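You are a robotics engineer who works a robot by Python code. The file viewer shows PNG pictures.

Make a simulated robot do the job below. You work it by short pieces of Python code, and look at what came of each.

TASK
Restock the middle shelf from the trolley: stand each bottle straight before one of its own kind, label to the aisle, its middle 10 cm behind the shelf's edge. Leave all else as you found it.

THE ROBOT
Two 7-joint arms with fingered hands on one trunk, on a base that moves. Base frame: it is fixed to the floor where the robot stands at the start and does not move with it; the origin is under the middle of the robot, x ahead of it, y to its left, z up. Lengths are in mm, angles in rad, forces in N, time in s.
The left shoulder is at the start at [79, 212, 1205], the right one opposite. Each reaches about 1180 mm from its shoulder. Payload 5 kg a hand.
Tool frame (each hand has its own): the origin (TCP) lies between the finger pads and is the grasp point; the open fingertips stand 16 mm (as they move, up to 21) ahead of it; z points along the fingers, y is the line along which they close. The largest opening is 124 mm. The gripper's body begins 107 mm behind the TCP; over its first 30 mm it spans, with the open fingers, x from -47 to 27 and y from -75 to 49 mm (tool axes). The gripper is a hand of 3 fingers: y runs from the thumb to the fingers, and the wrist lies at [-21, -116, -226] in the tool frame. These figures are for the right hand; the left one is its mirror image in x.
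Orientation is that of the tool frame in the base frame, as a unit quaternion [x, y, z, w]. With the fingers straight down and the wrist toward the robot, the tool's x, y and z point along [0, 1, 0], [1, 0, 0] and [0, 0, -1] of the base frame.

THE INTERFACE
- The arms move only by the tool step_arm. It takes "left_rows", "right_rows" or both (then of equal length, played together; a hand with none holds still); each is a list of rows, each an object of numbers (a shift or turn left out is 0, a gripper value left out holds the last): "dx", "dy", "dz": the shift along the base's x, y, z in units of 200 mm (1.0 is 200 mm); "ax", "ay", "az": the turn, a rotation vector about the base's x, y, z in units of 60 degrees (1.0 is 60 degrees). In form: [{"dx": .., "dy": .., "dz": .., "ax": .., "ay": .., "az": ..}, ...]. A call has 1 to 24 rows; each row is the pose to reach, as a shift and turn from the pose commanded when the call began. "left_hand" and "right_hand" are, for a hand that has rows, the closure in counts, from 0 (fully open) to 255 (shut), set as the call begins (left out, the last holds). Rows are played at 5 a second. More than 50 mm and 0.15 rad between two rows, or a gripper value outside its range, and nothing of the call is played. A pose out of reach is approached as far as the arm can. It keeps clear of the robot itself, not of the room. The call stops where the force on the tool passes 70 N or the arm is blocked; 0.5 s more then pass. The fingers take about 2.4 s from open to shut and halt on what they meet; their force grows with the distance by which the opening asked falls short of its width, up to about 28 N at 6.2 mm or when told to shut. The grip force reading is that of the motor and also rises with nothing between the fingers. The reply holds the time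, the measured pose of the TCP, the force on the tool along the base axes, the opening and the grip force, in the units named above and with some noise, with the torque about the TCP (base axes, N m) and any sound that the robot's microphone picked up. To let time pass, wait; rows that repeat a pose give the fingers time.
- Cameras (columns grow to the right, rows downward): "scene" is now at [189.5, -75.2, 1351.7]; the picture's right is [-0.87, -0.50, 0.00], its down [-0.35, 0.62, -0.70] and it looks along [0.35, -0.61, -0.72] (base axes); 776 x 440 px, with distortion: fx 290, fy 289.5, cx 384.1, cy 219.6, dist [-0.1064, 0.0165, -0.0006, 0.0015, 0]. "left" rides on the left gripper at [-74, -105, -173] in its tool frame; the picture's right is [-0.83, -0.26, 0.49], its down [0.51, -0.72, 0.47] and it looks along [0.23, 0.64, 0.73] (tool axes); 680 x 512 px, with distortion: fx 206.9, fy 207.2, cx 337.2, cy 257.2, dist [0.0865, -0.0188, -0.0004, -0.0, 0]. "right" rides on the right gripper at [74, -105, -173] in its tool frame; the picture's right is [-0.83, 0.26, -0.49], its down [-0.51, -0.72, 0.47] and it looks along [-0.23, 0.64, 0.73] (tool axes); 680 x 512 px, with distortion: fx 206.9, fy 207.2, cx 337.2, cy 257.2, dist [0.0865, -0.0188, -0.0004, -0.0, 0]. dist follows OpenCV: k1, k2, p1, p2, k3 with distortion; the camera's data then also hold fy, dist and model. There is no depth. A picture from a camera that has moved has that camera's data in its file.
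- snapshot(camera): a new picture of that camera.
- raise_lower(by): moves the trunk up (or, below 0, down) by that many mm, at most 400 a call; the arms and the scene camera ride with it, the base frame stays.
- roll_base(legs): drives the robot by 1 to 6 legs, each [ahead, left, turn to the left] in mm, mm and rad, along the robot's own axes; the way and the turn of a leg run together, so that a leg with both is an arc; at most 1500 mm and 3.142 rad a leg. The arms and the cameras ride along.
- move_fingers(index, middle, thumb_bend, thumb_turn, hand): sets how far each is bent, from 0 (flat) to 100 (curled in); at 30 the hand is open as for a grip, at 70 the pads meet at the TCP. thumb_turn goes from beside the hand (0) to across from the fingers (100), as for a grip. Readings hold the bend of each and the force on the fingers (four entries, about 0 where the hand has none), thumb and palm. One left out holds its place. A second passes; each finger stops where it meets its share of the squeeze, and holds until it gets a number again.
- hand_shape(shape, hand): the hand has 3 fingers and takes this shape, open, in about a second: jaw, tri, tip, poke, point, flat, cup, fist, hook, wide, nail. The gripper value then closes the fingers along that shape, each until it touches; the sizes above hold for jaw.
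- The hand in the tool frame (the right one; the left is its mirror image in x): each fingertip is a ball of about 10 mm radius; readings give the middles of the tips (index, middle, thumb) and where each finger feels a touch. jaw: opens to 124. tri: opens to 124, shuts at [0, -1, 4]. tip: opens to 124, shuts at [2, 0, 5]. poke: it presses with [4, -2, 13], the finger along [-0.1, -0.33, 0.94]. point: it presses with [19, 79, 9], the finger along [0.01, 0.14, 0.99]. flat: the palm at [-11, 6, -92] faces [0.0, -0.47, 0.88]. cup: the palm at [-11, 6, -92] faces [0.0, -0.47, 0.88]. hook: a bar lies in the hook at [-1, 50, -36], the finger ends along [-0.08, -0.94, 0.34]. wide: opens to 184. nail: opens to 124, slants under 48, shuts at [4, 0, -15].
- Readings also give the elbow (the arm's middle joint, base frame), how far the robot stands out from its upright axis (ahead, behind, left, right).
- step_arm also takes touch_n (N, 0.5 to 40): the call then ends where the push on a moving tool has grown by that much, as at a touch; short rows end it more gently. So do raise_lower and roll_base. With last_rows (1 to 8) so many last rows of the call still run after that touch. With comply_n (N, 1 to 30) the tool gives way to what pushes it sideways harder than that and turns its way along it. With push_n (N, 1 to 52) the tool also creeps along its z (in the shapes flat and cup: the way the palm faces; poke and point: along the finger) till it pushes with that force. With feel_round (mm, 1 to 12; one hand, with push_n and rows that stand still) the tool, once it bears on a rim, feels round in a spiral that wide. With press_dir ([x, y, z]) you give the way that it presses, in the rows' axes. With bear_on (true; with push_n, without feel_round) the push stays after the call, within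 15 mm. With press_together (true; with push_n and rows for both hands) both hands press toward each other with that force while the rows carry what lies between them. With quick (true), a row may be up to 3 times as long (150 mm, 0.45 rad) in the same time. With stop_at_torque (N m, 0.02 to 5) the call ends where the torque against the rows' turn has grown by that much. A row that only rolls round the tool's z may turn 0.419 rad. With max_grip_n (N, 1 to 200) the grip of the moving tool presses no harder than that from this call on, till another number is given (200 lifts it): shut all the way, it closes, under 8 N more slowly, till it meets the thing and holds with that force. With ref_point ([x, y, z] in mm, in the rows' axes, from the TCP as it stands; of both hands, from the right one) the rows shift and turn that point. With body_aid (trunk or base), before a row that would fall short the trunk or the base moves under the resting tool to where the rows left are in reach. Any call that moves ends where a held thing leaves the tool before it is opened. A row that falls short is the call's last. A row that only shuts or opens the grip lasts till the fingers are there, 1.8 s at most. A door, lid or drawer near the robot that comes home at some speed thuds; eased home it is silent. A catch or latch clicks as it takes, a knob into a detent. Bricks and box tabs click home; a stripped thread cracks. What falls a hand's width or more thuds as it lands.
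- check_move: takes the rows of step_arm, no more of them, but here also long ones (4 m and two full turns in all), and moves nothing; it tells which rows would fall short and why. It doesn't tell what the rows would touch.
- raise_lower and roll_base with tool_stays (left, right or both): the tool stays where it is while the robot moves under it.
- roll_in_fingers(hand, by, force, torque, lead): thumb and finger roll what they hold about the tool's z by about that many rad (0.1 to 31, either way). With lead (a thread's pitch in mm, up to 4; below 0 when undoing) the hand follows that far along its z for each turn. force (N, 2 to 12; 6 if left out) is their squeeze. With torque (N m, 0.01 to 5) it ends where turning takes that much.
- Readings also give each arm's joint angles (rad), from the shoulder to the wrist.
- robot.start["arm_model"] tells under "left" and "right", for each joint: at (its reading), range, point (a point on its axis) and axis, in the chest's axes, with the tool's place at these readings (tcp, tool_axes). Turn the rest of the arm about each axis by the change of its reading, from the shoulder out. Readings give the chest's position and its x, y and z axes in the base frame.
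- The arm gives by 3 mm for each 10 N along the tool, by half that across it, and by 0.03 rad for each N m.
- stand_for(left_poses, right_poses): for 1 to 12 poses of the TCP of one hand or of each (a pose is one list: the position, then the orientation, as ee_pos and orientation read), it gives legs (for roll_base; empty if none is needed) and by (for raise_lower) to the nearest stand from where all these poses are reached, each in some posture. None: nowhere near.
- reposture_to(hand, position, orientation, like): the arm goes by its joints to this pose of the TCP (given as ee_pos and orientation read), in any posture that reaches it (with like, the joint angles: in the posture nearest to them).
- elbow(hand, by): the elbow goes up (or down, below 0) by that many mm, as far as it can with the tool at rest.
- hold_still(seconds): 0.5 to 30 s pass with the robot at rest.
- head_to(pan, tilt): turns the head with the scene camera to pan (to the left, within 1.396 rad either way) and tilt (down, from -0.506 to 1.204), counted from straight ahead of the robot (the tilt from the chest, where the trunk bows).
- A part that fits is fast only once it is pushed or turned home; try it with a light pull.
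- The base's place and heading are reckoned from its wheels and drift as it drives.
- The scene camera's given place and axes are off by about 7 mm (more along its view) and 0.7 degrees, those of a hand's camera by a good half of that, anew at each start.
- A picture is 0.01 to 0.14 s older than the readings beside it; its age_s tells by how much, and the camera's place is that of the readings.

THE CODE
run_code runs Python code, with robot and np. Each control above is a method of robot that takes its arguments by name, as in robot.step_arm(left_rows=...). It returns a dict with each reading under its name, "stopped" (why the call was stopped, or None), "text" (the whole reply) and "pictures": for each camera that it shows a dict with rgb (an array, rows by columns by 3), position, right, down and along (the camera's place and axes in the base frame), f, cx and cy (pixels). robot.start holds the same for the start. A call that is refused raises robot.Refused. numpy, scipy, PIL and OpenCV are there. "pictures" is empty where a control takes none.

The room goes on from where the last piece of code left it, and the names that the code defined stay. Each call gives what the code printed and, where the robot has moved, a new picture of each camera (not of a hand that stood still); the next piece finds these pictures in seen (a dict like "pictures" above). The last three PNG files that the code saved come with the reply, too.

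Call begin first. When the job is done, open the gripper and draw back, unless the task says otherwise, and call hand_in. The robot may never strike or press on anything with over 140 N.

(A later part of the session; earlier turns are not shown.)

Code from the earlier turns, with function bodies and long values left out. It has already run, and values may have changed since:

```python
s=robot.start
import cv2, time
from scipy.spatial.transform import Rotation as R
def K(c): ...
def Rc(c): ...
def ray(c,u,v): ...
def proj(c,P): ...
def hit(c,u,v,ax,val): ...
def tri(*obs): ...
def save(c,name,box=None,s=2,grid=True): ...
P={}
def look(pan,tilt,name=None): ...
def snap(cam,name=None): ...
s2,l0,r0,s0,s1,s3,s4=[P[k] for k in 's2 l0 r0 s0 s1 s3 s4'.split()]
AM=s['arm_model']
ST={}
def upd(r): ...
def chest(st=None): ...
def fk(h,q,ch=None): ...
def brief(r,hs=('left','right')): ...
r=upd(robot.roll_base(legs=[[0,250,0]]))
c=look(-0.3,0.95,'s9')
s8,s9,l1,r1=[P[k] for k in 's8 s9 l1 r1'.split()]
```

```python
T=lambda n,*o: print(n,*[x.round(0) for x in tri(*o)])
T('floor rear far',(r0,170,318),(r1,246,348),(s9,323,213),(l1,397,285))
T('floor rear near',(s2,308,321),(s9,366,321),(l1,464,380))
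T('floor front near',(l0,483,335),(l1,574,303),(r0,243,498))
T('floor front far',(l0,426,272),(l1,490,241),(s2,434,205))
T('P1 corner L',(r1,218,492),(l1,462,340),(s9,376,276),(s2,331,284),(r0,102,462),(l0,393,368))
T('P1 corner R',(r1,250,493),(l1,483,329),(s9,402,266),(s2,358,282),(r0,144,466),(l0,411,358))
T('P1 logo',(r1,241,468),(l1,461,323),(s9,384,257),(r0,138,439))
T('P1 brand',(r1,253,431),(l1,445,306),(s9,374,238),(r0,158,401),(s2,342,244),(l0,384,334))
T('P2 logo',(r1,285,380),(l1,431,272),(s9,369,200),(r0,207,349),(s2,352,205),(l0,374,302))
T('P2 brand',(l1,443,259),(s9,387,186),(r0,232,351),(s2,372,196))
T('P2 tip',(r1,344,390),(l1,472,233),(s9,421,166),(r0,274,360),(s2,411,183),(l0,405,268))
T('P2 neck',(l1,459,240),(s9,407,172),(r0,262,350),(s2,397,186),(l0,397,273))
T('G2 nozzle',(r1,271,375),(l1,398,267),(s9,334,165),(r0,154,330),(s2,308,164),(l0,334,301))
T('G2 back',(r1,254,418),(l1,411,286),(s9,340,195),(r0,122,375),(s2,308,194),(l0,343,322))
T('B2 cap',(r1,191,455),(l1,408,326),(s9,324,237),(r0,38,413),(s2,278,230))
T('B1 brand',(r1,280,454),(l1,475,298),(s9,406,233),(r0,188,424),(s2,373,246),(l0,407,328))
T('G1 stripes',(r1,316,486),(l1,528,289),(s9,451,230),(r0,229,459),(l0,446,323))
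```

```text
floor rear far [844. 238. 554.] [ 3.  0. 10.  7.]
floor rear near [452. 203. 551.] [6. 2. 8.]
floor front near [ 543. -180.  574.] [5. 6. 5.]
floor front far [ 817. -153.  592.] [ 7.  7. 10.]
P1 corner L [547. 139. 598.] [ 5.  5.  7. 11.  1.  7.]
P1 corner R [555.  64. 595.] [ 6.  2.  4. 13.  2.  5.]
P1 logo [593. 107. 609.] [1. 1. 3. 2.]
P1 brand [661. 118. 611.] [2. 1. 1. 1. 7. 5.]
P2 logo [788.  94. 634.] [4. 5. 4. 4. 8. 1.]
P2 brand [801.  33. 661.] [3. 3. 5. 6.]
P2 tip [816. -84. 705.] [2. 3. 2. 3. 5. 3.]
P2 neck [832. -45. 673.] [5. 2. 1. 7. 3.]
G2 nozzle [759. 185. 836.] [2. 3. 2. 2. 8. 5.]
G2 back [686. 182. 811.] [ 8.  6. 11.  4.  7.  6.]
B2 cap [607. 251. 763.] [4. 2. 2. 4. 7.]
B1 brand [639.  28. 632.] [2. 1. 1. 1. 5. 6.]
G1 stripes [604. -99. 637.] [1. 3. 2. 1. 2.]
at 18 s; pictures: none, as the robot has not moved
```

```python
from scipy.spatial import cKDTree
from scipy.optimize import least_squares
A_=lambda *a: np.array(a,float)
def quad(a,b,c,d,st=12):
    a,b,c,d=map(lambda v:np.array(v,float),(a,b,c,d))
    n=int(max(np.linalg.norm(b-a),np.linalg.norm(c-d))/st)+2;m=int(max(np.linalg.norm(d-a),np.linalg.norm(c-b))/st)+2
    u,v=np.meshgrid(np.linspace(0,1,n),np.linspace(0,1,m));u=u.reshape(-1,1);v=v.reshape(-1,1)
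    return (a*(1-u)+b*u)*(1-v)+(d*(1-u)+c*u)*v
RN,RF,FF,FN=(383,330,960),(882,370,970),(865,-268,832),(527,-296,832)
rn,rf,ff,fn=(452,235,545),(844,265,545),(825,-175,590),(520,-200,590)
W={}
W['near']=quad(RN,FN,fn,rn);W['far']=quad(RF,FF,ff,rf);W['front']=quad(FN,FF,ff,fn);W['rear']=quad(RN,RF,rf,rn)
W['flap']=quad((495,280,640),(800,297,660),(775,336,875),(490,320,875))
W['handle']=np.vstack([quad((350,400,1060),(900,450,1060),(900,490,1020),(350,440,1020)),quad(RN,(360,415,1040),(360,415,1020),(383,330,930)),quad(RF,(885,465,1040),(885,465,1020),(882,370,930))])
YE=-297;ZS=1000
W['mid']=np.vstack([quad((-190,YE,ZS),(1800,YE,ZS),(1800,-650,ZS),(-190,-650,ZS),15),quad((-190,YE,ZS),(1800,YE,ZS),(1800,YE,ZS-90),(-190,YE,ZS-90))])
W['up']=np.vstack([quad((-190,YE,1360),(1800,YE,1360),(1800,-650,1360),(-190,-650,1360),15),quad((-190,YE,1360),(1800,YE,1360),(1800,YE-10,1800),(-190,YE-10,1800),15),
  quad((570,YE,1360),(695,YE,1360),(695,YE+8,1308),(570,YE+8,1308)),quad((-85,YE,1360),(35,YE,1360),(35,YE+3,1308),(-85,YE+3,1308))])
W['post']=np.vstack([quad((800,YE,300),(900,YE,300),(900,YE,1900),(800,YE,1900)),quad((-160,YE,300),(-210,YE,300),(-210,YE,1900),(-160,YE,1900))])
def mkworld():
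    global WP,WN,TREE
    WP=np.vstack(list(W.values()));WN=np.concatenate([[k]*len(v) for k,v in W.items()]);TREE=cKDTree(WP)
mkworld()
def handsph(h,gap=110):
    g=gap/2+10
    S=[(9,g,4,11),(-16,g,5,11),(0,-g,2,11),(9,g+8,-30,13),(-16,g+8,-30,13),(0,-g-5,-35,14),(9,66,-65,15),(-18,66,-65,15),(0,-62,-75,18),(-5,30,-100,30),(-5,-45,-115,30),(-10,-10,-125,40),(-15,-55,-165,45),(74,-105,-173,33),(50,-105,-185,25),(80,-135,-215,20)]
    S=np.array(S,float)
    if h=='left':S[:,0]*=-1
    return S
def spheres(h,q,ch=None,gap=110):
    p,Rm,pts,axs=fk(h,q,ch); S=handsph(h,gap)
    C=[S[:,:3]@Rm.T+p];r=[S[:,3]];n=['hand']*(len(S)-3)+['cam']*3
    for a,b,rs,nm in((pts[1],pts[3],[80,80,75,70,60,60],'upper'),(pts[3],pts[5],[60,55,55,72,72,55,58],'fore')):
        t=np.linspace(0,1,len(rs))[:,None];C.append(a*(1-t)+b*t);r.append(np.array(rs,float));n+=[nm]*len(rs)
    return np.vstack(C),np.concatenate(r),n
def clear(h,q,ch=None,gap=110):
    C,r,n=spheres(h,q,ch,gap);d,i=TREE.query(C);d=d-r;k=d.argmin();return d[k],n[k]+'-'+WN[i[k]]
def chest_at(x,y,th,dz=0,pitch=0.518,fx=61.5):
    Rz=R.from_euler('z',th).as_matrix()
    return Rz@A_(fx,0,1215+dz)+A_(x,y,0),Rz@R.from_euler('y',pitch).as_matrix()
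LIM={h:np.array(AM[h]['range']) for h in AM}
def jac(p,pts,axs): return np.vstack([np.cross(axs,p-pts).T/300,axs.T])
def ik(h,p,Rm,q0,ch=None,it=60,mg=0.03):
    q=np.array(q0,float);lo=LIM[h][:,0]+mg;hi=LIM[h][:,1]-mg
    for _ in range(it):
        pp,RR,pts,axs=fk(h,q,ch)
        e=np.r_[(p-pp)/300,cv2.Rodrigues(Rm@RR.T)[0][:,0]]
        if np.abs(e).max()<1e-3: return q,True
        J=jac(pp,pts,axs);ne=np.linalg.norm(e)
        if ne>.4:e=e*.4/ne
        dq=J.T@np.linalg.solve(J@J.T+1e-3*np.eye(6),e)
        bl=((q<=lo+1e-6)&(dq<0))|((q>=hi-1e-6)&(dq>0))
        if bl.any():
            J[:,bl]=0;dq=J.T@np.linalg.solve(J@J.T+1e-3*np.eye(6),e)
        q=np.clip(q+dq,lo,hi)
    return q,False
rng=np.random.default_rng(0)
def margin(h,q): return np.minimum(q-LIM[h][:,0],LIM[h][:,1]-q).min()
def sols(h,p,Rm,ch=None,n=14,gap=110):
    out=[]
    for _ in range(n):
        q0=A_(rng.uniform(.3,2.2),rng.uniform(0,1.3),rng.uniform(-1.5,.8),rng.uniform(.6,2),rng.uniform(-2.3,2.3),rng.uniform(-1.5,1.5),rng.uniform(-2.5,2.5))
        q,ok=ik(h,np.array(p,float),Rm,q0,ch,40)
        if ok:
            c,w=clear(h,q,ch,gap);out.append((min(c,60)+min(margin(h,q),.4)*100,c,w,q,fk(h,q,ch)[2][3]))
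    return sorted(out,key=lambda a:-a[0])
def frame(z,y):
    z=np.array(z,float);z/=np.linalg.norm(z);y=np.array(y,float);y-=z*(y@z);y/=np.linalg.norm(y);return np.array([np.cross(y,z),y,z]).T
def show(nm,o,k=1):
    if not o: print(nm,'none');return
    for a in o[:k]: print(nm,'clr %.0f'%a[1],a[2],'q',a[3].round(2),'elb',a[4].round(0))
t0=time.time()
for stand in[(100,100,0),(100,150,-.6)]:
  ch=chest_at(*stand);print('stand',stand)
  for h in('left','right'):
    for nm,p in(('P1',(630,110,590)),('G1',(620,-100,615))):
        for o,y in(('a',(0,-1,0)),('b',(0,1,0))):
            show(f'{h} {nm} {o}',sols(h,p,frame((0,0,-1),y),ch))
    for o,y in(('a',(-1,0,0)),('b',(1,0,0))):
        show(f'{h} slot680 {o}',sols(h,(680,-397,1085),frame((0,-1,0),y),ch))
print(time.time()-t0)
```

```text
stand (100, 100, 0)
left P1 a clr -43 fore-flap q [ 1.15  0.7  -1.24  1.83  1.2  -0.89 -0.67] elb [417. 593. 898.]
left P1 b clr 50 upper-handle q [ 1.93  0.09 -2.29  1.7   1.38 -1.51 -2.97] elb [ 648.  326. 1106.]
left G1 a clr 20 hand-front q [ 2.08  0.04 -2.42  1.71  0.55 -0.14  0.98] elb [ 657.  308. 1173.]
left G1 b clr 14 fore-front q [ 1.68 -0.18 -1.95  1.34 -1.86  1.85  0.08] elb [ 600.  194. 1008.]
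left slot680 a clr 41 cam-mid q [ 1.9  -0.06 -1.53  1.24 -0.18  0.91 -0.02] elb [ 646.  245. 1119.]
left slot680 b clr 39 hand-mid q [ 2.07 -0.07 -1.86  1.78 -0.28 -0.97 -2.81] elb [ 654.  245. 1185.]
right P1 a clr 26 fore-rear q [ 1.78  0.15 -2.1   1.67 -1.9   1.7   0.12] elb [ 629. -154. 1044.]
right P1 b clr 51 cam-near q [ 2.08  0.38 -2.52  1.82  0.12 -0.03  1.14] elb [ 631. -269. 1172.]
right G1 a clr -56 upper-mid q [ 1.57  0.69 -1.8   1.97 -2.28  1.88 -0.13] elb [ 514. -388. 1002.]
right G1 b clr -37 fore-near q [ 0.81  0.92 -0.76  1.89  1.41 -1.06 -1.04] elb [ 293. -479.  918.]
right slot680 a clr -34 upper-near q [ 1.05 -0.15  0.26  1.78  1.06  1.78 -0.69] elb [450. -50. 814.]
right slot680 b clr 14 fore-mid q [0.7  0.29 0.03 2.4  2.33 1.4  2.16] elb [ 297. -250.  761.]
stand (100, 150, -0.6)
left P1 a clr -40 fore-flap q [ 0.44  1.12 -0.61  2.06  1.04 -0.64 -0.37] elb [531. 621. 975.]
left P1 b clr -33 fore-rear q [ 1.41  0.82 -1.64  1.94  1.07 -1.86 -2.87] elb [693. 396. 981.]
left G1 a clr -34 fore-flap q [ 0.99  0.82 -1.04  1.96  0.81 -0.84 -0.01] elb [613. 454. 902.]
left G1 b clr 14 fore-front q [ 1.73  0.39 -1.9   1.61 -1.72  1.75  0.36] elb [ 718.  164. 1036.]
left slot680 a clr 41 cam-mid q [ 1.66  0.6  -1.16  1.61 -0.53  0.72  0.25] elb [ 737.  264. 1047.]
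left slot680 b clr 28 upper-near q [ 1.2   0.35 -0.87  2.02 -0.3  -0.96  2.48] elb [615. 220. 863.]
right P1 a clr 10 fore-near q [ 1.62 -0.28 -2.05  1.42  0.98 -1.83  2.87] elb [ 465. -156.  988.]
right P1 b clr 51 cam-near q [ 2.08 -0.24 -2.53  1.5  -0.02  0.28  1.29] elb [ 500. -220. 1173.]
right G1 a clr -33 fore-mid q [ 1.76  0.09 -2.04  1.68 -2.23  1.74 -0.38] elb [ 409. -333. 1037.]
right G1 b clr -50 fore-mid q [ 1.54  0.42 -1.59  1.53  1.7  -1.02 -1.25] elb [ 270. -421.  969.]
right slot680 a clr -10 fore-near q [ 1.2  -0.35 -0.3   1.32  1.26  1.97 -0.55] elb [ 398. -101.  881.]
right slot680 b clr 37 fore-mid q [ 1.86  0.57 -1.54  2.06 -0.21 -1.81 -0.01] elb [ 256. -490. 1111.]
13.197888851165771
at 18 s; pictures: none, as the robot has not moved
```

```python
r=upd(robot.raise_lower(by=150)); brief(r); print(r['chest axes'],r['stands out'])
c=look(-0.3,0.95,'s10')
c=look(-1.39,0.5,'s11'); save(c,'a')
snap('left','l2');snap('right','r2')
```

```text
t 20.6 stopped None base [1.5, 250.7, -0.002] chest [-0.3, 250.2, 1370.1] trunk [-550.0, 13.0]
left [511.5, 246.2, 1413.2] [0.707, 0.707, -0.001, -0.002] F [-0.6, 0.3, -0.3] T [0.01, 0.06, -0.01] gap 123.8 gf 0.0 ff [0.0, 0.0, 0.0, 0.0, 0.1, 0.1] 
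   q [1.908, 0.506, -1.052, 2.142, 1.333, -2.011, 1.471] elb [442.8, 664.8, 1449.9]
right [787.4, 231.4, 1364.4] [0.707, 0.707, -0.004, -0.002] F [1.3, -0.1, 1.4] T [0.07, 0.04, -0.01] gap 123.6 gf 0.0 ff [0.0, 0.0, 0.0, 0.0, 0.0, 0.1] 
   q [1.504, 0.202, -0.648, 1.529, 0.578, -1.958, 0.675] elb [481.7, -37.4, 1279.7]
[[0.9835, -0.0021, -0.1807], [0.0021, 1.0, -0.0001], [0.1807, -0.0003, 0.9835]] [885.0, 260.0, 505.0, 375.0]
at 23 s; pictures: scene, right, left, a.png
```

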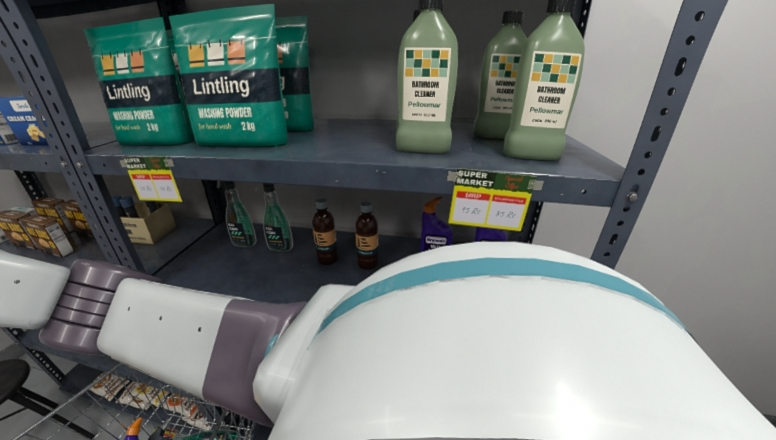

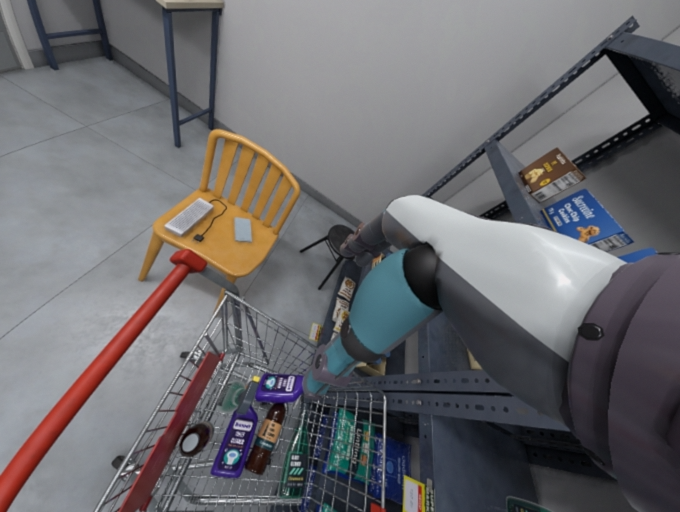

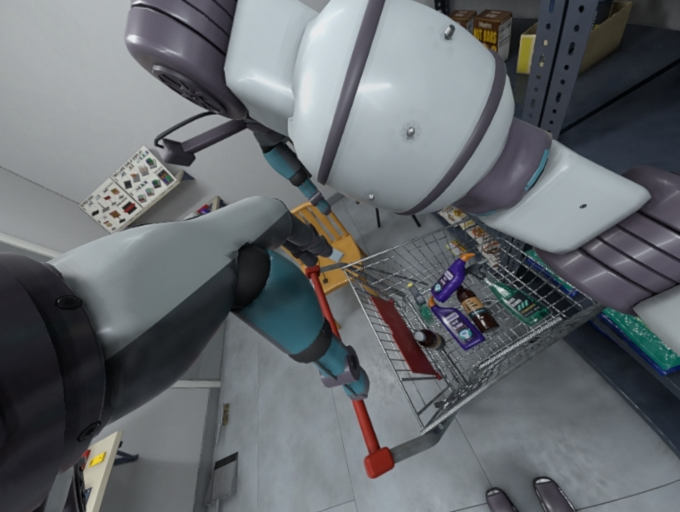

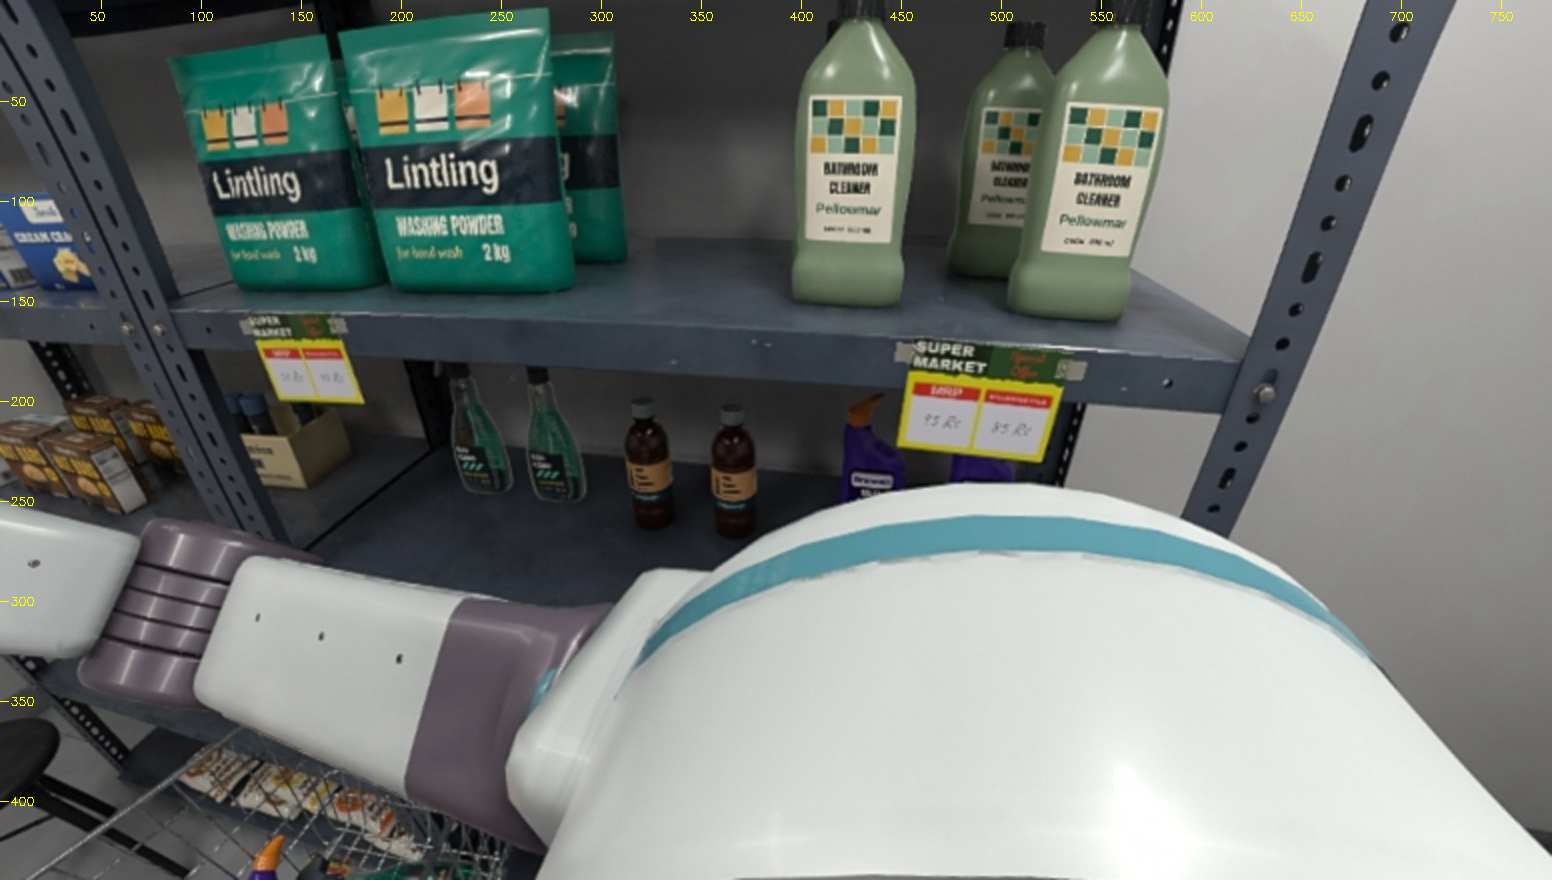

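```python
def chest_at(x,y,th=0,dz=0,pitch=0.1817,fx=-1.8):
    Rz=R.from_euler('z',th).as_matrix()
    return Rz@A_(fx,0,1370+dz)+A_(x,y,0),Rz@R.from_euler('y',pitch).as_matrix()
def pose(h): return A_(*ST[h+'_ee_pos']),R.from_quat(ST[h+'_orientation']).as_matrix()
def Q(h): return A_(*ST[h+'_joint angles'])
def rv(M): return R.from_matrix(M).as_rotvec()
def rot(v): return R.from_rotvec(v).as_matrix()
def interp(p0,R0,p1,R1,ds=35,da=0.1):
    w=rv(R1@R0.T);n=int(max(1,np.ceil(np.linalg.norm(p1-p0)/ds),np.ceil(np.linalg.norm(w)/da)))
    return [(p0+(p1-p0)*k/n,rot(w*k/n)@R0) for k in range(1,n+1)]
def torows(p0,R0,L):
    rows=[]
    for p,M in L:
        d=(p-p0)/200;w=rv(M@R0.T)/(np.pi/3)
        rows.append(dict(dx=float(d[0]),dy=float(d[1]),dz=float(d[2]),ax=float(w[0]),ay=float(w[1]),az=float(w[2])))
    return rows
CMD={}
def cmdpose(h):
    p,M=pose(h)
    if h in CMD and np.linalg.norm(CMD[h][0]-p)<6 and np.linalg.norm(rv(CMD[h][1]@M.T))<.05: return CMD[h]
    return p,M
def predict(h,wps,q=None,ch=None,gap=110,verbose=True):
    q=Q(h) if q is None else q
    p0,R0=fk(h,q,ch)[:2];worst=(1e9,'');okall=True;mm=9
    for p1,R1 in wps:
        p1=np.array(p1,float)
        for p,M in interp(p0,R0,p1,R1):
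            q,ok=ik(h,p,M,q,ch,15,0.0);okall&=ok;c=clear(h,q,ch,gap);mm=min(mm,margin(h,q))
            if c[0]<worst[0]:worst=c
        p0,R0=p1,R1
    if verbose: print('pred ok',okall,'worst %.0f %s'%worst,'minmargin %.2f'%mm,'q',q.round(2),'elb',fk(h,q,ch)[2][3].round(0))
    return q,okall,worst
def move(h,p=None,M=None,ds=35,da=0.1,chunk=24,guard=None,quiet=False,**kw):
    p0,R0=cmdpose(h);p=p0 if p is None else np.array(p,float);M=R0 if M is None else M
    L=interp(p0,R0,p,M,ds,da)
    while L:
        n=min(chunk,len(L));seg,L=L[:n],L[n:]
        r=upd(robot.step_arm(**{h+'_rows':torows(p0,R0,seg)},**kw))
        for k_,v_ in r['pictures'].items(): LAST[k_]=v_
        p0,R0=seg[-1];CMD[h]=(p0,R0)
        pm,Mm=pose(h);err=np.linalg.norm(pm-p0);ea=np.linalg.norm(rv(Mm@R0.T))
        if r['stopped'] or err>8 or ea>.06:
            print('STOP',r['stopped'],'err %.1f %.3f'%(err,ea));CMD.pop(h,None)
            print('\n'.join(l for l in r['text'].split('\n') if not l.startswith(('left_','right_','chest','head','stands','trunk','robot x','time'))));brief(r,(h,));return False
        if guard is not None:
            c=clear(h,Q(h))
            if c[0]<guard: print('GUARD',c);brief(r,(h,));return False
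    if not quiet: brief(r,(h,));print('   clr %.0f %s'%clear(h,Q(h)))
    return True
LAST={}
p,M=pose('left')
predict('left',[((520,640,1300),M)])
move('left',(520,640,1300),M,chunk=6,guard=60)
```

```text
pred ok True worst 274 hand-handle minmargin 0.01 q [ 1.5   1.48 -0.9   2.25  1.38 -1.45  0.76] elb [  94.  936. 1371.]
t 27.4 stopped None base [1.5, 250.7, -0.002] chest [-3.5, 249.0, 1369.5] trunk [-550.0, 13.0]
left [515.0, 640.1, 1301.9] [0.708, 0.706, 0.0, 0.0] F [0.6, -0.1, 0.3] T [-0.04, 0.03, -0.02] gap 123.8 gf 0.0 ff [0.0, 0.1, 0.1, 0.0, 0.0, 0.0] 
   q [1.82, 1.503, -1.234, 2.253, 1.393, -1.412, 0.757] elb [81.3, 936.7, 1383.1]
   clr 304 hand-handle
at 27 s; pictures: scene, left
```

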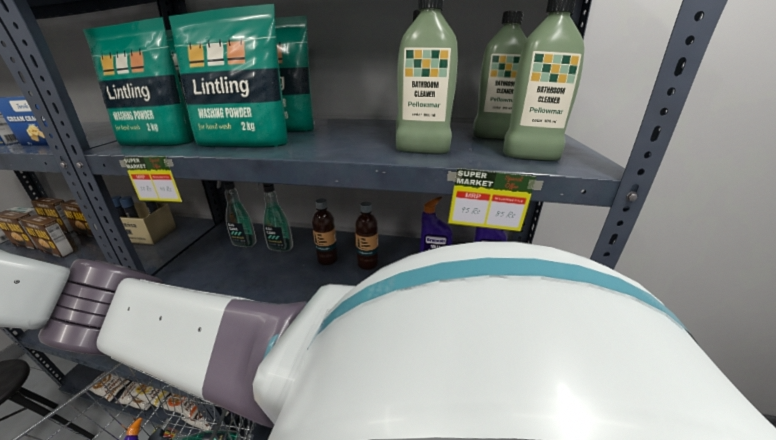

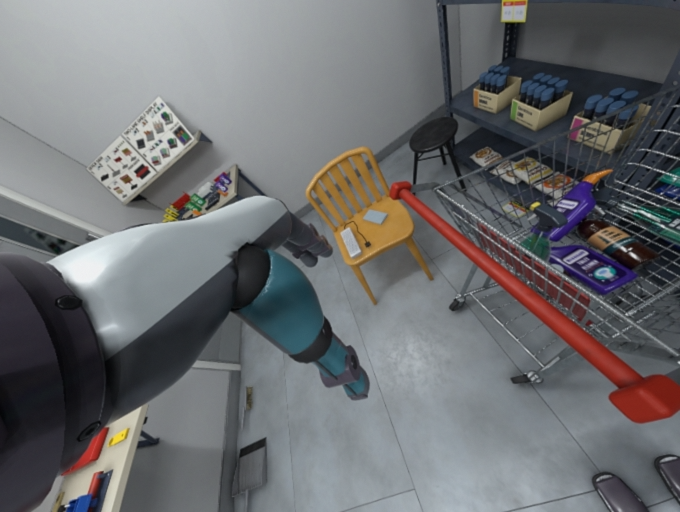

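```python
def curve(h,p,Rm,q,ch,step=0.15,n=25):
    out=[q]
    for sg in(1,-1):
        qq=q.copy();last=None
        for _ in range(n):
            pp,RR,pts,axs=fk(h,qq,ch);nv=np.linalg.svd(jac(pp,pts,axs))[2][-1]
            if last is None: nv=nv*sg*np.sign(nv[2]+1e-9)
            elif nv@last<0: nv=-nv
            last=nv;q2=qq+nv*step
            if margin(h,q2)<0.03:break
            qq,ok=ik(h,p,Rm,q2,ch,8)
            if not ok:break
            out.append(qq)
    return out
def sols(h,p,Rm,ch=None,n=6,gap=110,cap=70):
    out=[];p=np.array(p,float);seen_=[];k=0
    for _ in range(n*3):
        q0=A_(rng.uniform(.3,2.2),rng.uniform(0,1.3),rng.uniform(-2,.8),rng.uniform(.6,2),rng.uniform(-2.3,2.3),rng.uniform(-1.5,1.5),rng.uniform(-2.5,2.5))
        q,ok=ik(h,p,Rm,q0,ch,30)
        if not ok: continue
        k+=1
        if seen_ and np.linalg.norm(np.array(seen_)-q,axis=1).min()<.25:
            if k>=n:break
            continue
        cv=curve(h,p,Rm,q,ch);seen_+=cv;b=[]
        for q in cv:
            C,r,nm=spheres(h,q,ch,gap);d,i=TREE.query(C);d=d-r;ka=d[16:].argmin()+16;kh=d[:16].argmin()
            b.append((min(d[ka],cap)+min(margin(h,q),.4)*100,d[ka],nm[ka]+'-'+WN[i[ka]]+' (hand %.0f %s)'%(d[kh],nm[kh]+'-'+WN[i[kh]]),q,fk(h,q,ch)[2][3]))
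        out.append(max(b,key=lambda a:a[0]))
        if k>=n:break
    return sorted(out,key=lambda a:-a[0])
t0=time.time()
for stand in[(100,200),(100,60)]:
  ch=chest_at(*stand);print('stand',stand)
  show('R G2 top',sols('right',(715,185,795),frame((0,0,-1),(0,1,0)),ch,gap=70))
  show('R B2 top thumb+x',sols('right',(607,250,750),frame((0,.1,-1),(-1,0,0)),ch,gap=70))
  show('R B2 top thumb diag',sols('right',(607,250,750),frame((0,.1,-1),(-1,1,0)),ch,gap=60))
  show('L B2 top',sols('left',(607,250,750),frame((0,.2,-1),(1,0,0)),ch,gap=70))
  for h in('left','right'):
    for nm,p in(('P1',(630,110,590)),('G1',(620,-100,615))):
        for o,y in(('a',(0,-1,0)),('b',(0,1,0))):
            show(f'{h} {nm} {o}',sols(h,p,frame((0,0,-1),y),ch))
  for x in(680,370):
    for o,y in(('a',(-1,0,0)),('b',(1,0,0))):
        show(f'left slot{x} {o}',sols('left',(x,-397,1085),frame((0,-1,0),y),ch))
print(time.time()-t0)
```

```text
stand (100, 200)
R G2 top clr 84 upper-up (hand 62 hand-rear) q [ 1.32  0.61 -1.69  1.53  1.73 -0.7  -0.88] elb [ 491. -258. 1191.]
R B2 top thumb+x clr 50 fore-rear (hand 14 hand-rear) q [ 1.2   0.29 -1.61  1.34 -1.44  1.51  0.99] elb [ 517. -116. 1121.]
R B2 top thumb diag clr 94 upper-up (hand -7 hand-rear) q [ 1.44  0.41 -2.    1.48 -0.96  0.83  1.41] elb [ 543. -172. 1212.]
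L B2 top clr 19 fore-handle (hand 21 hand-rear) q [ 1.67  0.26 -2.47  1.96 -2.67  1.29 -0.94] elb [ 582.  514. 1300.]
left P1 a clr -54 fore-rear (hand 39 cam-rear) q [ 1.28  0.26 -2.16  1.25  2.08 -0.25 -1.07] elb [ 527.  507. 1135.]
left P1 b clr 65 fore-near (hand 67 hand-rear) q [ 1.24 -0.17 -2.26  0.97 -1.84  1.46 -0.14] elb [ 514.  303. 1119.]
left G1 a clr 71 upper-handle (hand 20 hand-front) q [ 1.32 -0.14 -2.29  1.01  2.15 -0.23 -0.83] elb [ 534.  318. 1146.]
left G1 b none
right P1 a clr 26 fore-rear (hand 50 cam-rear) q [ 1.26  0.21 -2.16  1.3  -2.08  1.47 -0.12] elb [ 526.  -82. 1123.]
right P1 b clr 59 fore-near (hand 51 cam-near) q [ 1.3   0.54 -2.18  1.34 -0.69  0.31  1.55] elb [ 491. -232. 1161.]
right G1 a clr 40 fore-near (hand 21 hand-front) q [ 1.32  0.59 -2.18  1.53 -2.24  1.39 -0.2 ] elb [ 484. -254. 1173.]
right G1 b clr -32 fore-near (hand 2 cam-near) q [ 0.35  0.58 -0.37  1.33  1.29 -1.29 -1.59] elb [ 221. -264.  971.]
left slot680 a none
left slot680 b clr 83 fore-mid (hand 39 hand-mid) q [ 1.18 -0.24 -1.6   1.22  2.46  0.57  0.15] elb [ 500.  264. 1118.]
left slot370 a clr 83 upper-handle (hand 41 cam-mid) q [ 1.14 -0.22 -1.58  1.45 -0.69  0.56  0.1 ] elb [ 494.  271. 1104.]
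left slot370 b clr 83 fore-mid (hand 39 hand-mid) q [ 0.46 -0.27 -1.47  1.67 -0.85 -0.74  2.56] elb [246. 252. 933.]
stand (100, 60)
R G2 top clr 54 fore-near (hand 62 hand-rear) q [ 0.69  0.11 -0.65  1.43 -2.24  1.38  2.21] elb [ 375. -181.  963.]
R B2 top thumb+x clr 50 fore-rear (hand 14 hand-rear) q [ 1.27  0.01 -1.73  1.09  1.83 -1.44 -2.14] elb [ 539. -120. 1139.]
R B2 top thumb diag clr 63 upper-up (hand -7 hand-rear) q [ 1.52  0.1  -2.16  1.31 -0.71  0.72  1.39] elb [ 579. -169. 1235.]
L B2 top clr -19 fore-handle (hand 21 hand-rear) q [ 1.49  0.74 -2.25  2.04  0.22 -1.25  1.84] elb [ 470.  575. 1248.]
left P1 a clr -41 fore-near (hand 39 cam-rear) q [ 0.34  0.11 -0.26  1.33 -2.35  1.35  1.68] elb [226. 316. 901.]
left P1 b clr 72 fore-near (hand 67 hand-rear) q [ 1.29  0.11 -2.23  1.25 -1.99  1.44 -0.09] elb [ 536.  295. 1132.]
left G1 a clr 72 upper-handle (hand 20 hand-front) q [ 1.32  0.16 -2.19  1.26  1.86 -0.23 -0.74] elb [ 543.  319. 1148.]
left G1 b clr 14 fore-front (hand 22 cam-front) q [ 1.1  -0.21 -1.94  0.88 -2.14  1.67 -0.21] elb [ 476.  139. 1077.]
right P1 a clr 23 fore-near (hand 50 cam-rear) q [ 1.03  0.03 -1.79  1.07  0.8  -1.7   2.88] elb [ 472. -129. 1043.]
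right P1 b clr 46 upper-up (hand 51 cam-near) q [ 1.28  0.33 -2.15  1.28  2.12 -0.26 -1.15] elb [ 520. -280. 1138.]
right G1 a clr 43 upper-up (hand 21 hand-front) q [ 1.32  0.35 -2.19  1.47 -2.11  1.46 -0.1 ] elb [ 526. -289. 1154.]
right G1 b clr -46 fore-mid (hand 2 cam-near) q [ 0.35  0.41 -0.4   1.42  1.09 -1.28 -1.41] elb [ 223. -329.  933.]
left slot680 a clr 68 fore-post (hand 41 cam-mid) q [ 1.41 -0.09 -1.61  0.95 -0.19  1.15 -0.22] elb [ 562.  192. 1205.]
left slot680 b clr 83 fore-mid (hand 39 hand-mid) q [ 1.32  0.05 -1.76  1.58  2.48  0.71  0.29] elb [ 551.  261. 1161.]
left slot370 a clr 76 upper-rear (hand 41 cam-mid) q [ 1.11  0.07 -1.55  1.79 -0.81  0.55  0.21] elb [ 502.  270. 1080.]
left slot370 b clr 83 fore-mid (hand 39 hand-mid) q [ 0.4   0.01 -1.42  2.01 -0.76 -0.74  2.43] elb [228. 240. 901.]
12.46288537979126
at 27 s; pictures: none, as the robot has not moved
```

```python
DB=[]
for k,c in P.items():
    cam={'s':'scene','l':'left','r':'right'}[k[0]]
    st=0 if k in('s0','l0','r0','s1','s2','s3','s4','s5','s6','s7') else 1
    c['cam']=cam;c['stand']=st;c['name']=k;DB.append(c)
STAND=1
def snap(cam,name=None):
    c=robot.snapshot(camera=cam)['pictures'][cam];c['cam']=cam;c['stand']=STAND;c['name']=name or cam[0]+'_%d'%len(DB)
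    c['st']=dict(ST);DB.append(c);P[c['name']]=c;return c
def look(pan,tilt,name=None):
    upd(robot.head_to(pan=pan,tilt=tilt));return snap('scene',name)
def drive(x,y,th=None,**kw):
    global STAND
    bx,by,bt=ST['robot x, y, heading'];d=R.from_euler('z',-bt).apply([x-bx,y-by,0])
    legs=[[float(d[0]),float(d[1]),0.]] if np.hypot(d[0],d[1])>2 else []
    if th is not None and abs(th-bt)>.01: legs.append([0,0,float(th-bt)])
    r=upd(robot.roll_base(legs=legs,**kw));STAND+=1;CMD.clear();brief(r);return r
look(-0.3,0.95); snap('left')
drive(110,200)
Mb=frame((0,0,-1),(0,1,0))
predict('right',[((760,150,1150),Mb),((715,185,950),Mb),((715,185,795),Mb)])
predict('right',[((760,150,1150),Mb)])
c=look(-0.2,1.05);
```

```text
t 31.0 stopped None base [108.4, 198.7, -0.003] chest [105.9, 197.0, 1369.7] trunk [-549.0, 14.0]
left [626.5, 588.1, 1302.5] [0.708, 0.706, 0.001, -0.001] F [-0.6, -0.4, -0.2] T [-0.03, -0.02, -0.02] gap 123.8 gf 0.0 ff [0.0, 0.0, 0.0, 0.1, 0.0, 0.0] 
   q [1.822, 1.503, -1.232, 2.253, 1.391, -1.415, 0.759] elb [195.7, 886.1, 1382.6]
right [896.7, 179.4, 1369.6] [0.708, 0.706, -0.001, 0.0] F [0.5, 0.0, -0.3] T [0.01, 0.04, -0.01] gap 123.6 gf 0.0 ff [0.0, 0.0, 0.0, 0.0, 0.1, 0.1] 
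   q [1.506, 0.204, -0.648, 1.529, 0.578, -1.958, 0.677] elb [592.2, -89.9, 1281.6]
pred ok True worst 49 hand-rear minmargin 0.08 q [ 0.69  0.39 -0.7   1.55  1.13 -1.33 -0.96] elb [ 368. -175.  985.]
pred ok True worst 101 upper-mid minmargin 0.08 q [ 1.09  0.41 -0.55  1.71  1.38 -1.75 -0.63] elb [ 497. -187. 1117.]
at 32 s; pictures: scene, right, left
```

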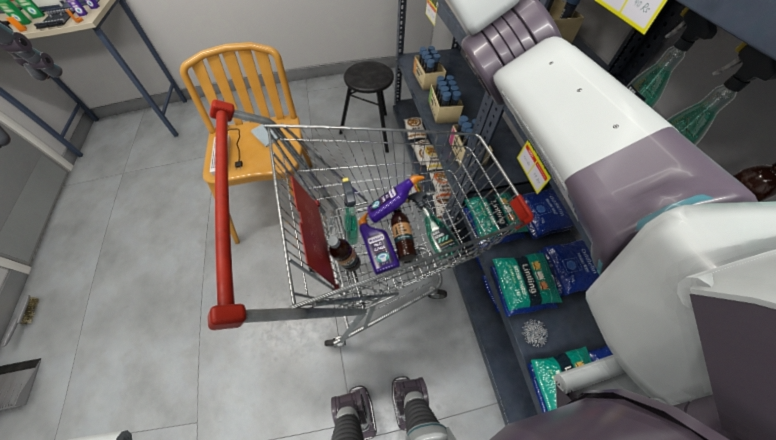

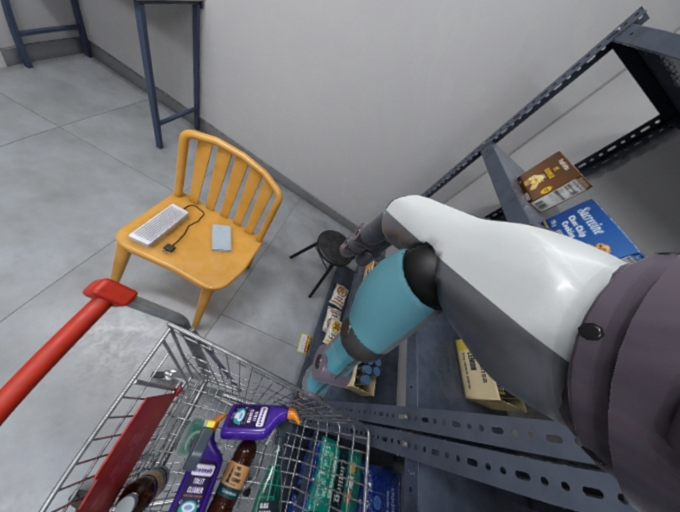

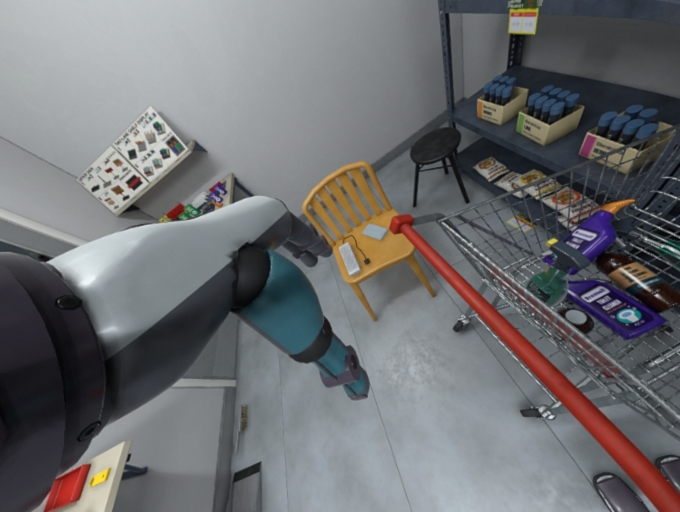

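```python
snap('right')
move('right',(760,150,1150),Mb,chunk=6,guard=50)
a=snap('right','r3');look(-0.1,1.0,'s12')
print(predict('right',[((700,120,950),Mb)]))
```

```text
t 36.9 stopped None base [108.3, 198.8, -0.003] chest [105.9, 198.7, 1371.3] trunk [-549.0, 14.0]
right [759.8, 149.2, 1150.9] [0.001, 1.0, -0.001, -0.001] F [0.7, -0.1, -0.6] T [-0.01, 0.02, 0.0] gap 123.7 gf 0.0 ff [0.0, 0.0, 0.1, 0.1, 0.0, 0.0] 
   q [1.138, 0.475, -0.642, 1.714, 1.45, -1.67, -0.614] elb [497.2, -212.7, 1143.9]
   clr 105 upper-mid
pred ok True worst 3 upper-mid minmargin 0.37 q [ 0.8   0.59 -0.67  1.81  1.33 -1.45 -0.78] elb [ 388. -261. 1052.]
(array([ 0.803,  0.589, -0.675,  1.807,  1.33 , -1.453, -0.782]), True, (np.float64(3.4346401344266724), 'upper-mid'))
at 38 s; pictures: scene, right
```

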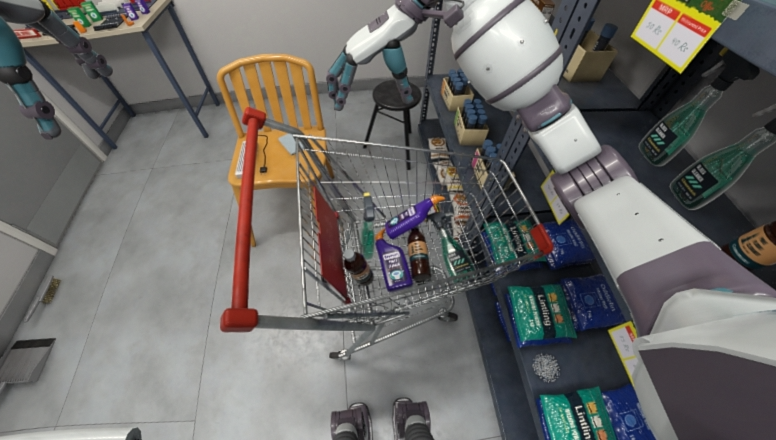

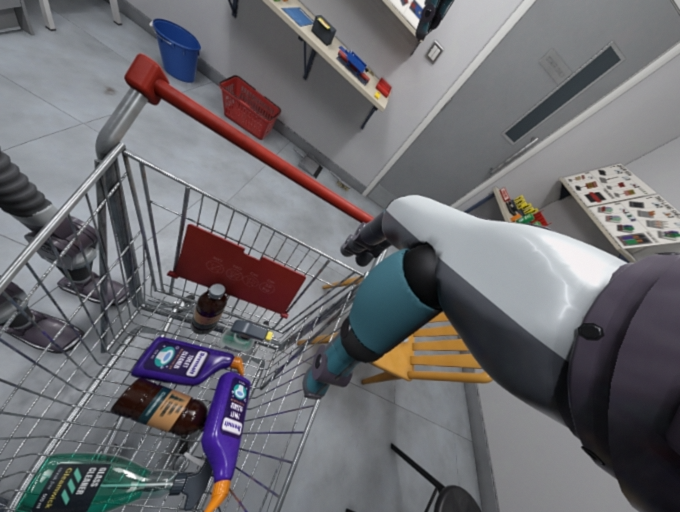

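```python
drive(108,280)
r=upd(robot.elbow(hand='right',by=110));brief(r,('right',));print(clear('right',Q('right')))
predict('right',[((720,100,950),Mb),((715,185,950),Mb),((715,185,795),Mb)])
```

```text
t 39.2 stopped None base [113.6, 277.5, -0.003] chest [106.7, 283.8, 1370.9] trunk [-550.0, 14.0]
left [627.2, 673.3, 1301.2] [0.709, 0.706, -0.002, 0.001] F [0.8, 0.2, 0.2] T [-0.09, 0.04, 0.02] gap 123.8 gf 0.1 ff [0.0, 0.1, 0.0, 0.0, 0.0, 0.0] 
   q [1.82, 1.503, -1.234, 2.253, 1.393, -1.414, 0.759] elb [194.9, 966.2, 1385.4]
right [759.4, 234.0, 1150.3] [0.0, 1.0, -0.003, 0.002] F [-0.5, 0.8, 0.3] T [-0.08, -0.03, 0.01] gap 123.7 gf 0.1 ff [0.0, 0.0, 0.0, 0.0, 0.0, 0.1] 
   q [1.136, 0.473, -0.642, 1.716, 1.449, -1.669, -0.614] elb [502.8, -134.6, 1143.3]
t 40.5 stopped None base [113.5, 277.3, -0.003] chest [105.9, 280.1, 1370.8] trunk [-550.0, 14.0]
right [760.4, 230.8, 1150.1] [0.001, 1.0, 0.0, 0.0] F [0.7, -0.5, 0.3] T [0.03, -0.03, -0.02] gap 123.7 gf 0.2 ff [0.0, 0.0, 0.0, 0.1, 0.1, 0.1] 
   q [1.372, 0.656, -1.03, 1.712, 1.682, -1.377, -0.614] elb [501.6, -200.5, 1240.4]
(np.float64(71.46405017332268), 'upper-up')
pred ok True worst 49 hand-rear minmargin 0.66 q [ 0.95  0.7  -1.15  1.57  1.51 -1.02 -0.98] elb [ 406. -215. 1100.]
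at 41 s; pictures: scene, right, left
```

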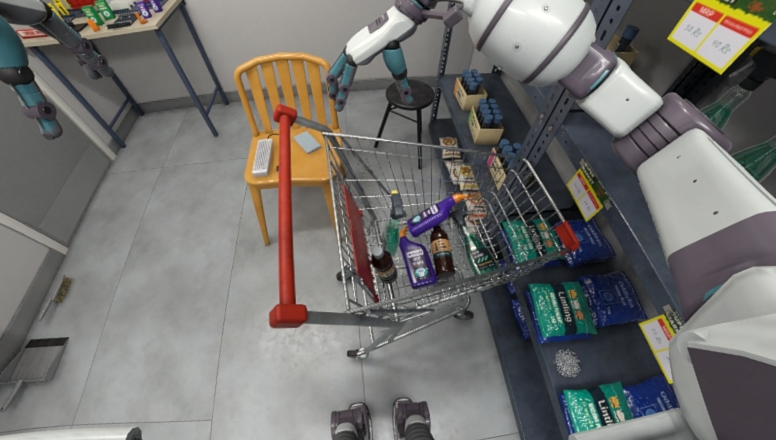

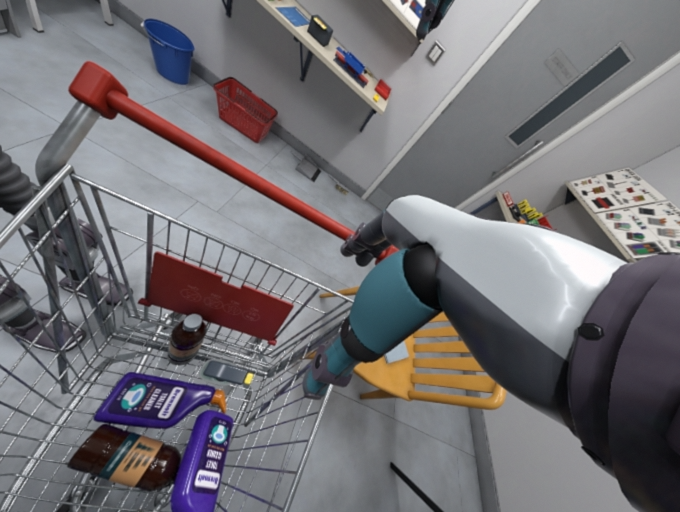

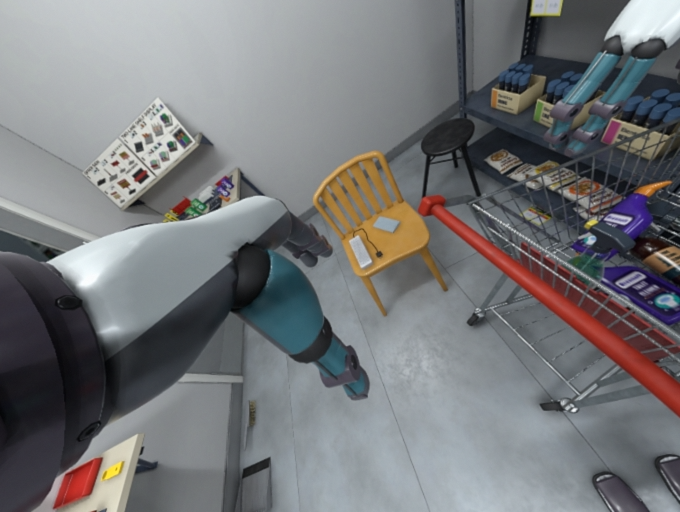

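```python
snap('right','r4')
for nm,p in(('r5',(800,180,960)),('r6',(780,90,930)),('r7',(690,170,900))):
    q,ok,w=predict('right',[(p,Mb)])
    if w[0]<35: break
    if not move('right',p,Mb,chunk=6,guard=30): break
    robot.hold_still(seconds=.5)
    snap('right',nm)
for n,k in zip('abc',('r5','r6','r7')):
    if k in P: save(P[k],n,(0,180,420,512),3.6)
```

```text
pred ok True worst 53 hand-far minmargin 0.66 q [ 1.17  0.66 -1.08  1.51  1.62 -1.23 -0.92] elb [ 467. -202. 1167.]
t 42.3 stopped None base [113.6, 277.3, -0.003] chest [105.6, 280.3, 1370.8] trunk [-550.0, 14.0]
right [799.2, 179.8, 960.9] [0.001, 1.0, 0.001, 0.0] F [-0.1, 0.3, -0.1] T [0.01, -0.01, 0.0] gap 123.7 gf 0.0 ff [0.0, 0.0, 0.0, 0.0, 0.0, 0.0] 
   q [1.175, 0.663, -1.082, 1.511, 1.625, -1.229, -0.922] elb [467.6, -202.0, 1168.1]
   clr 53 hand-far
pred ok True worst 58 hand-far minmargin 0.78 q [ 1.1   0.8  -1.05  1.53  1.69 -1.23 -1.06] elb [ 420. -252. 1167.]
t 43.9 stopped None base [113.6, 277.3, -0.003] chest [106.2, 280.0, 1370.6] trunk [-550.0, 14.0]
right [778.8, 92.4, 929.1] [0.0, 1.0, 0.001, 0.002] F [-1.0, 0.6, 0.3] T [0.0, -0.02, -0.01] gap 123.7 gf 0.0 ff [0.0, 0.0, 0.0, 0.0, 0.1, 0.1] 
   q [1.1, 0.798, -1.051, 1.534, 1.688, -1.218, -1.056] elb [422.0, -254.3, 1163.8]
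   clr 70 hand-far
pred ok True worst 86 hand-rear minmargin 0.73 q [ 1.02  0.81 -1.11  1.79  1.54 -1.09 -0.83] elb [ 398. -258. 1145.]
t 45.6 stopped None base [113.6, 277.3, -0.003] chest [106.1, 280.5, 1370.3] trunk [-550.0, 14.0]
right [689.0, 171.1, 901.1] [0.0, 1.0, -0.001, 0.002] F [0.0, 0.6, 1.0] T [-0.01, 0.02, 0.03] gap 123.7 gf 0.1 ff [0.0, 0.0, 0.0, 0.1, 0.0, 0.1] 
   q [1.021, 0.813, -1.117, 1.789, 1.536, -1.093, -0.824] elb [400.0, -262.7, 1145.7]
   clr 84 hand-rear
at 46 s; pictures: scene, right, a.png, b.png, c.png
```

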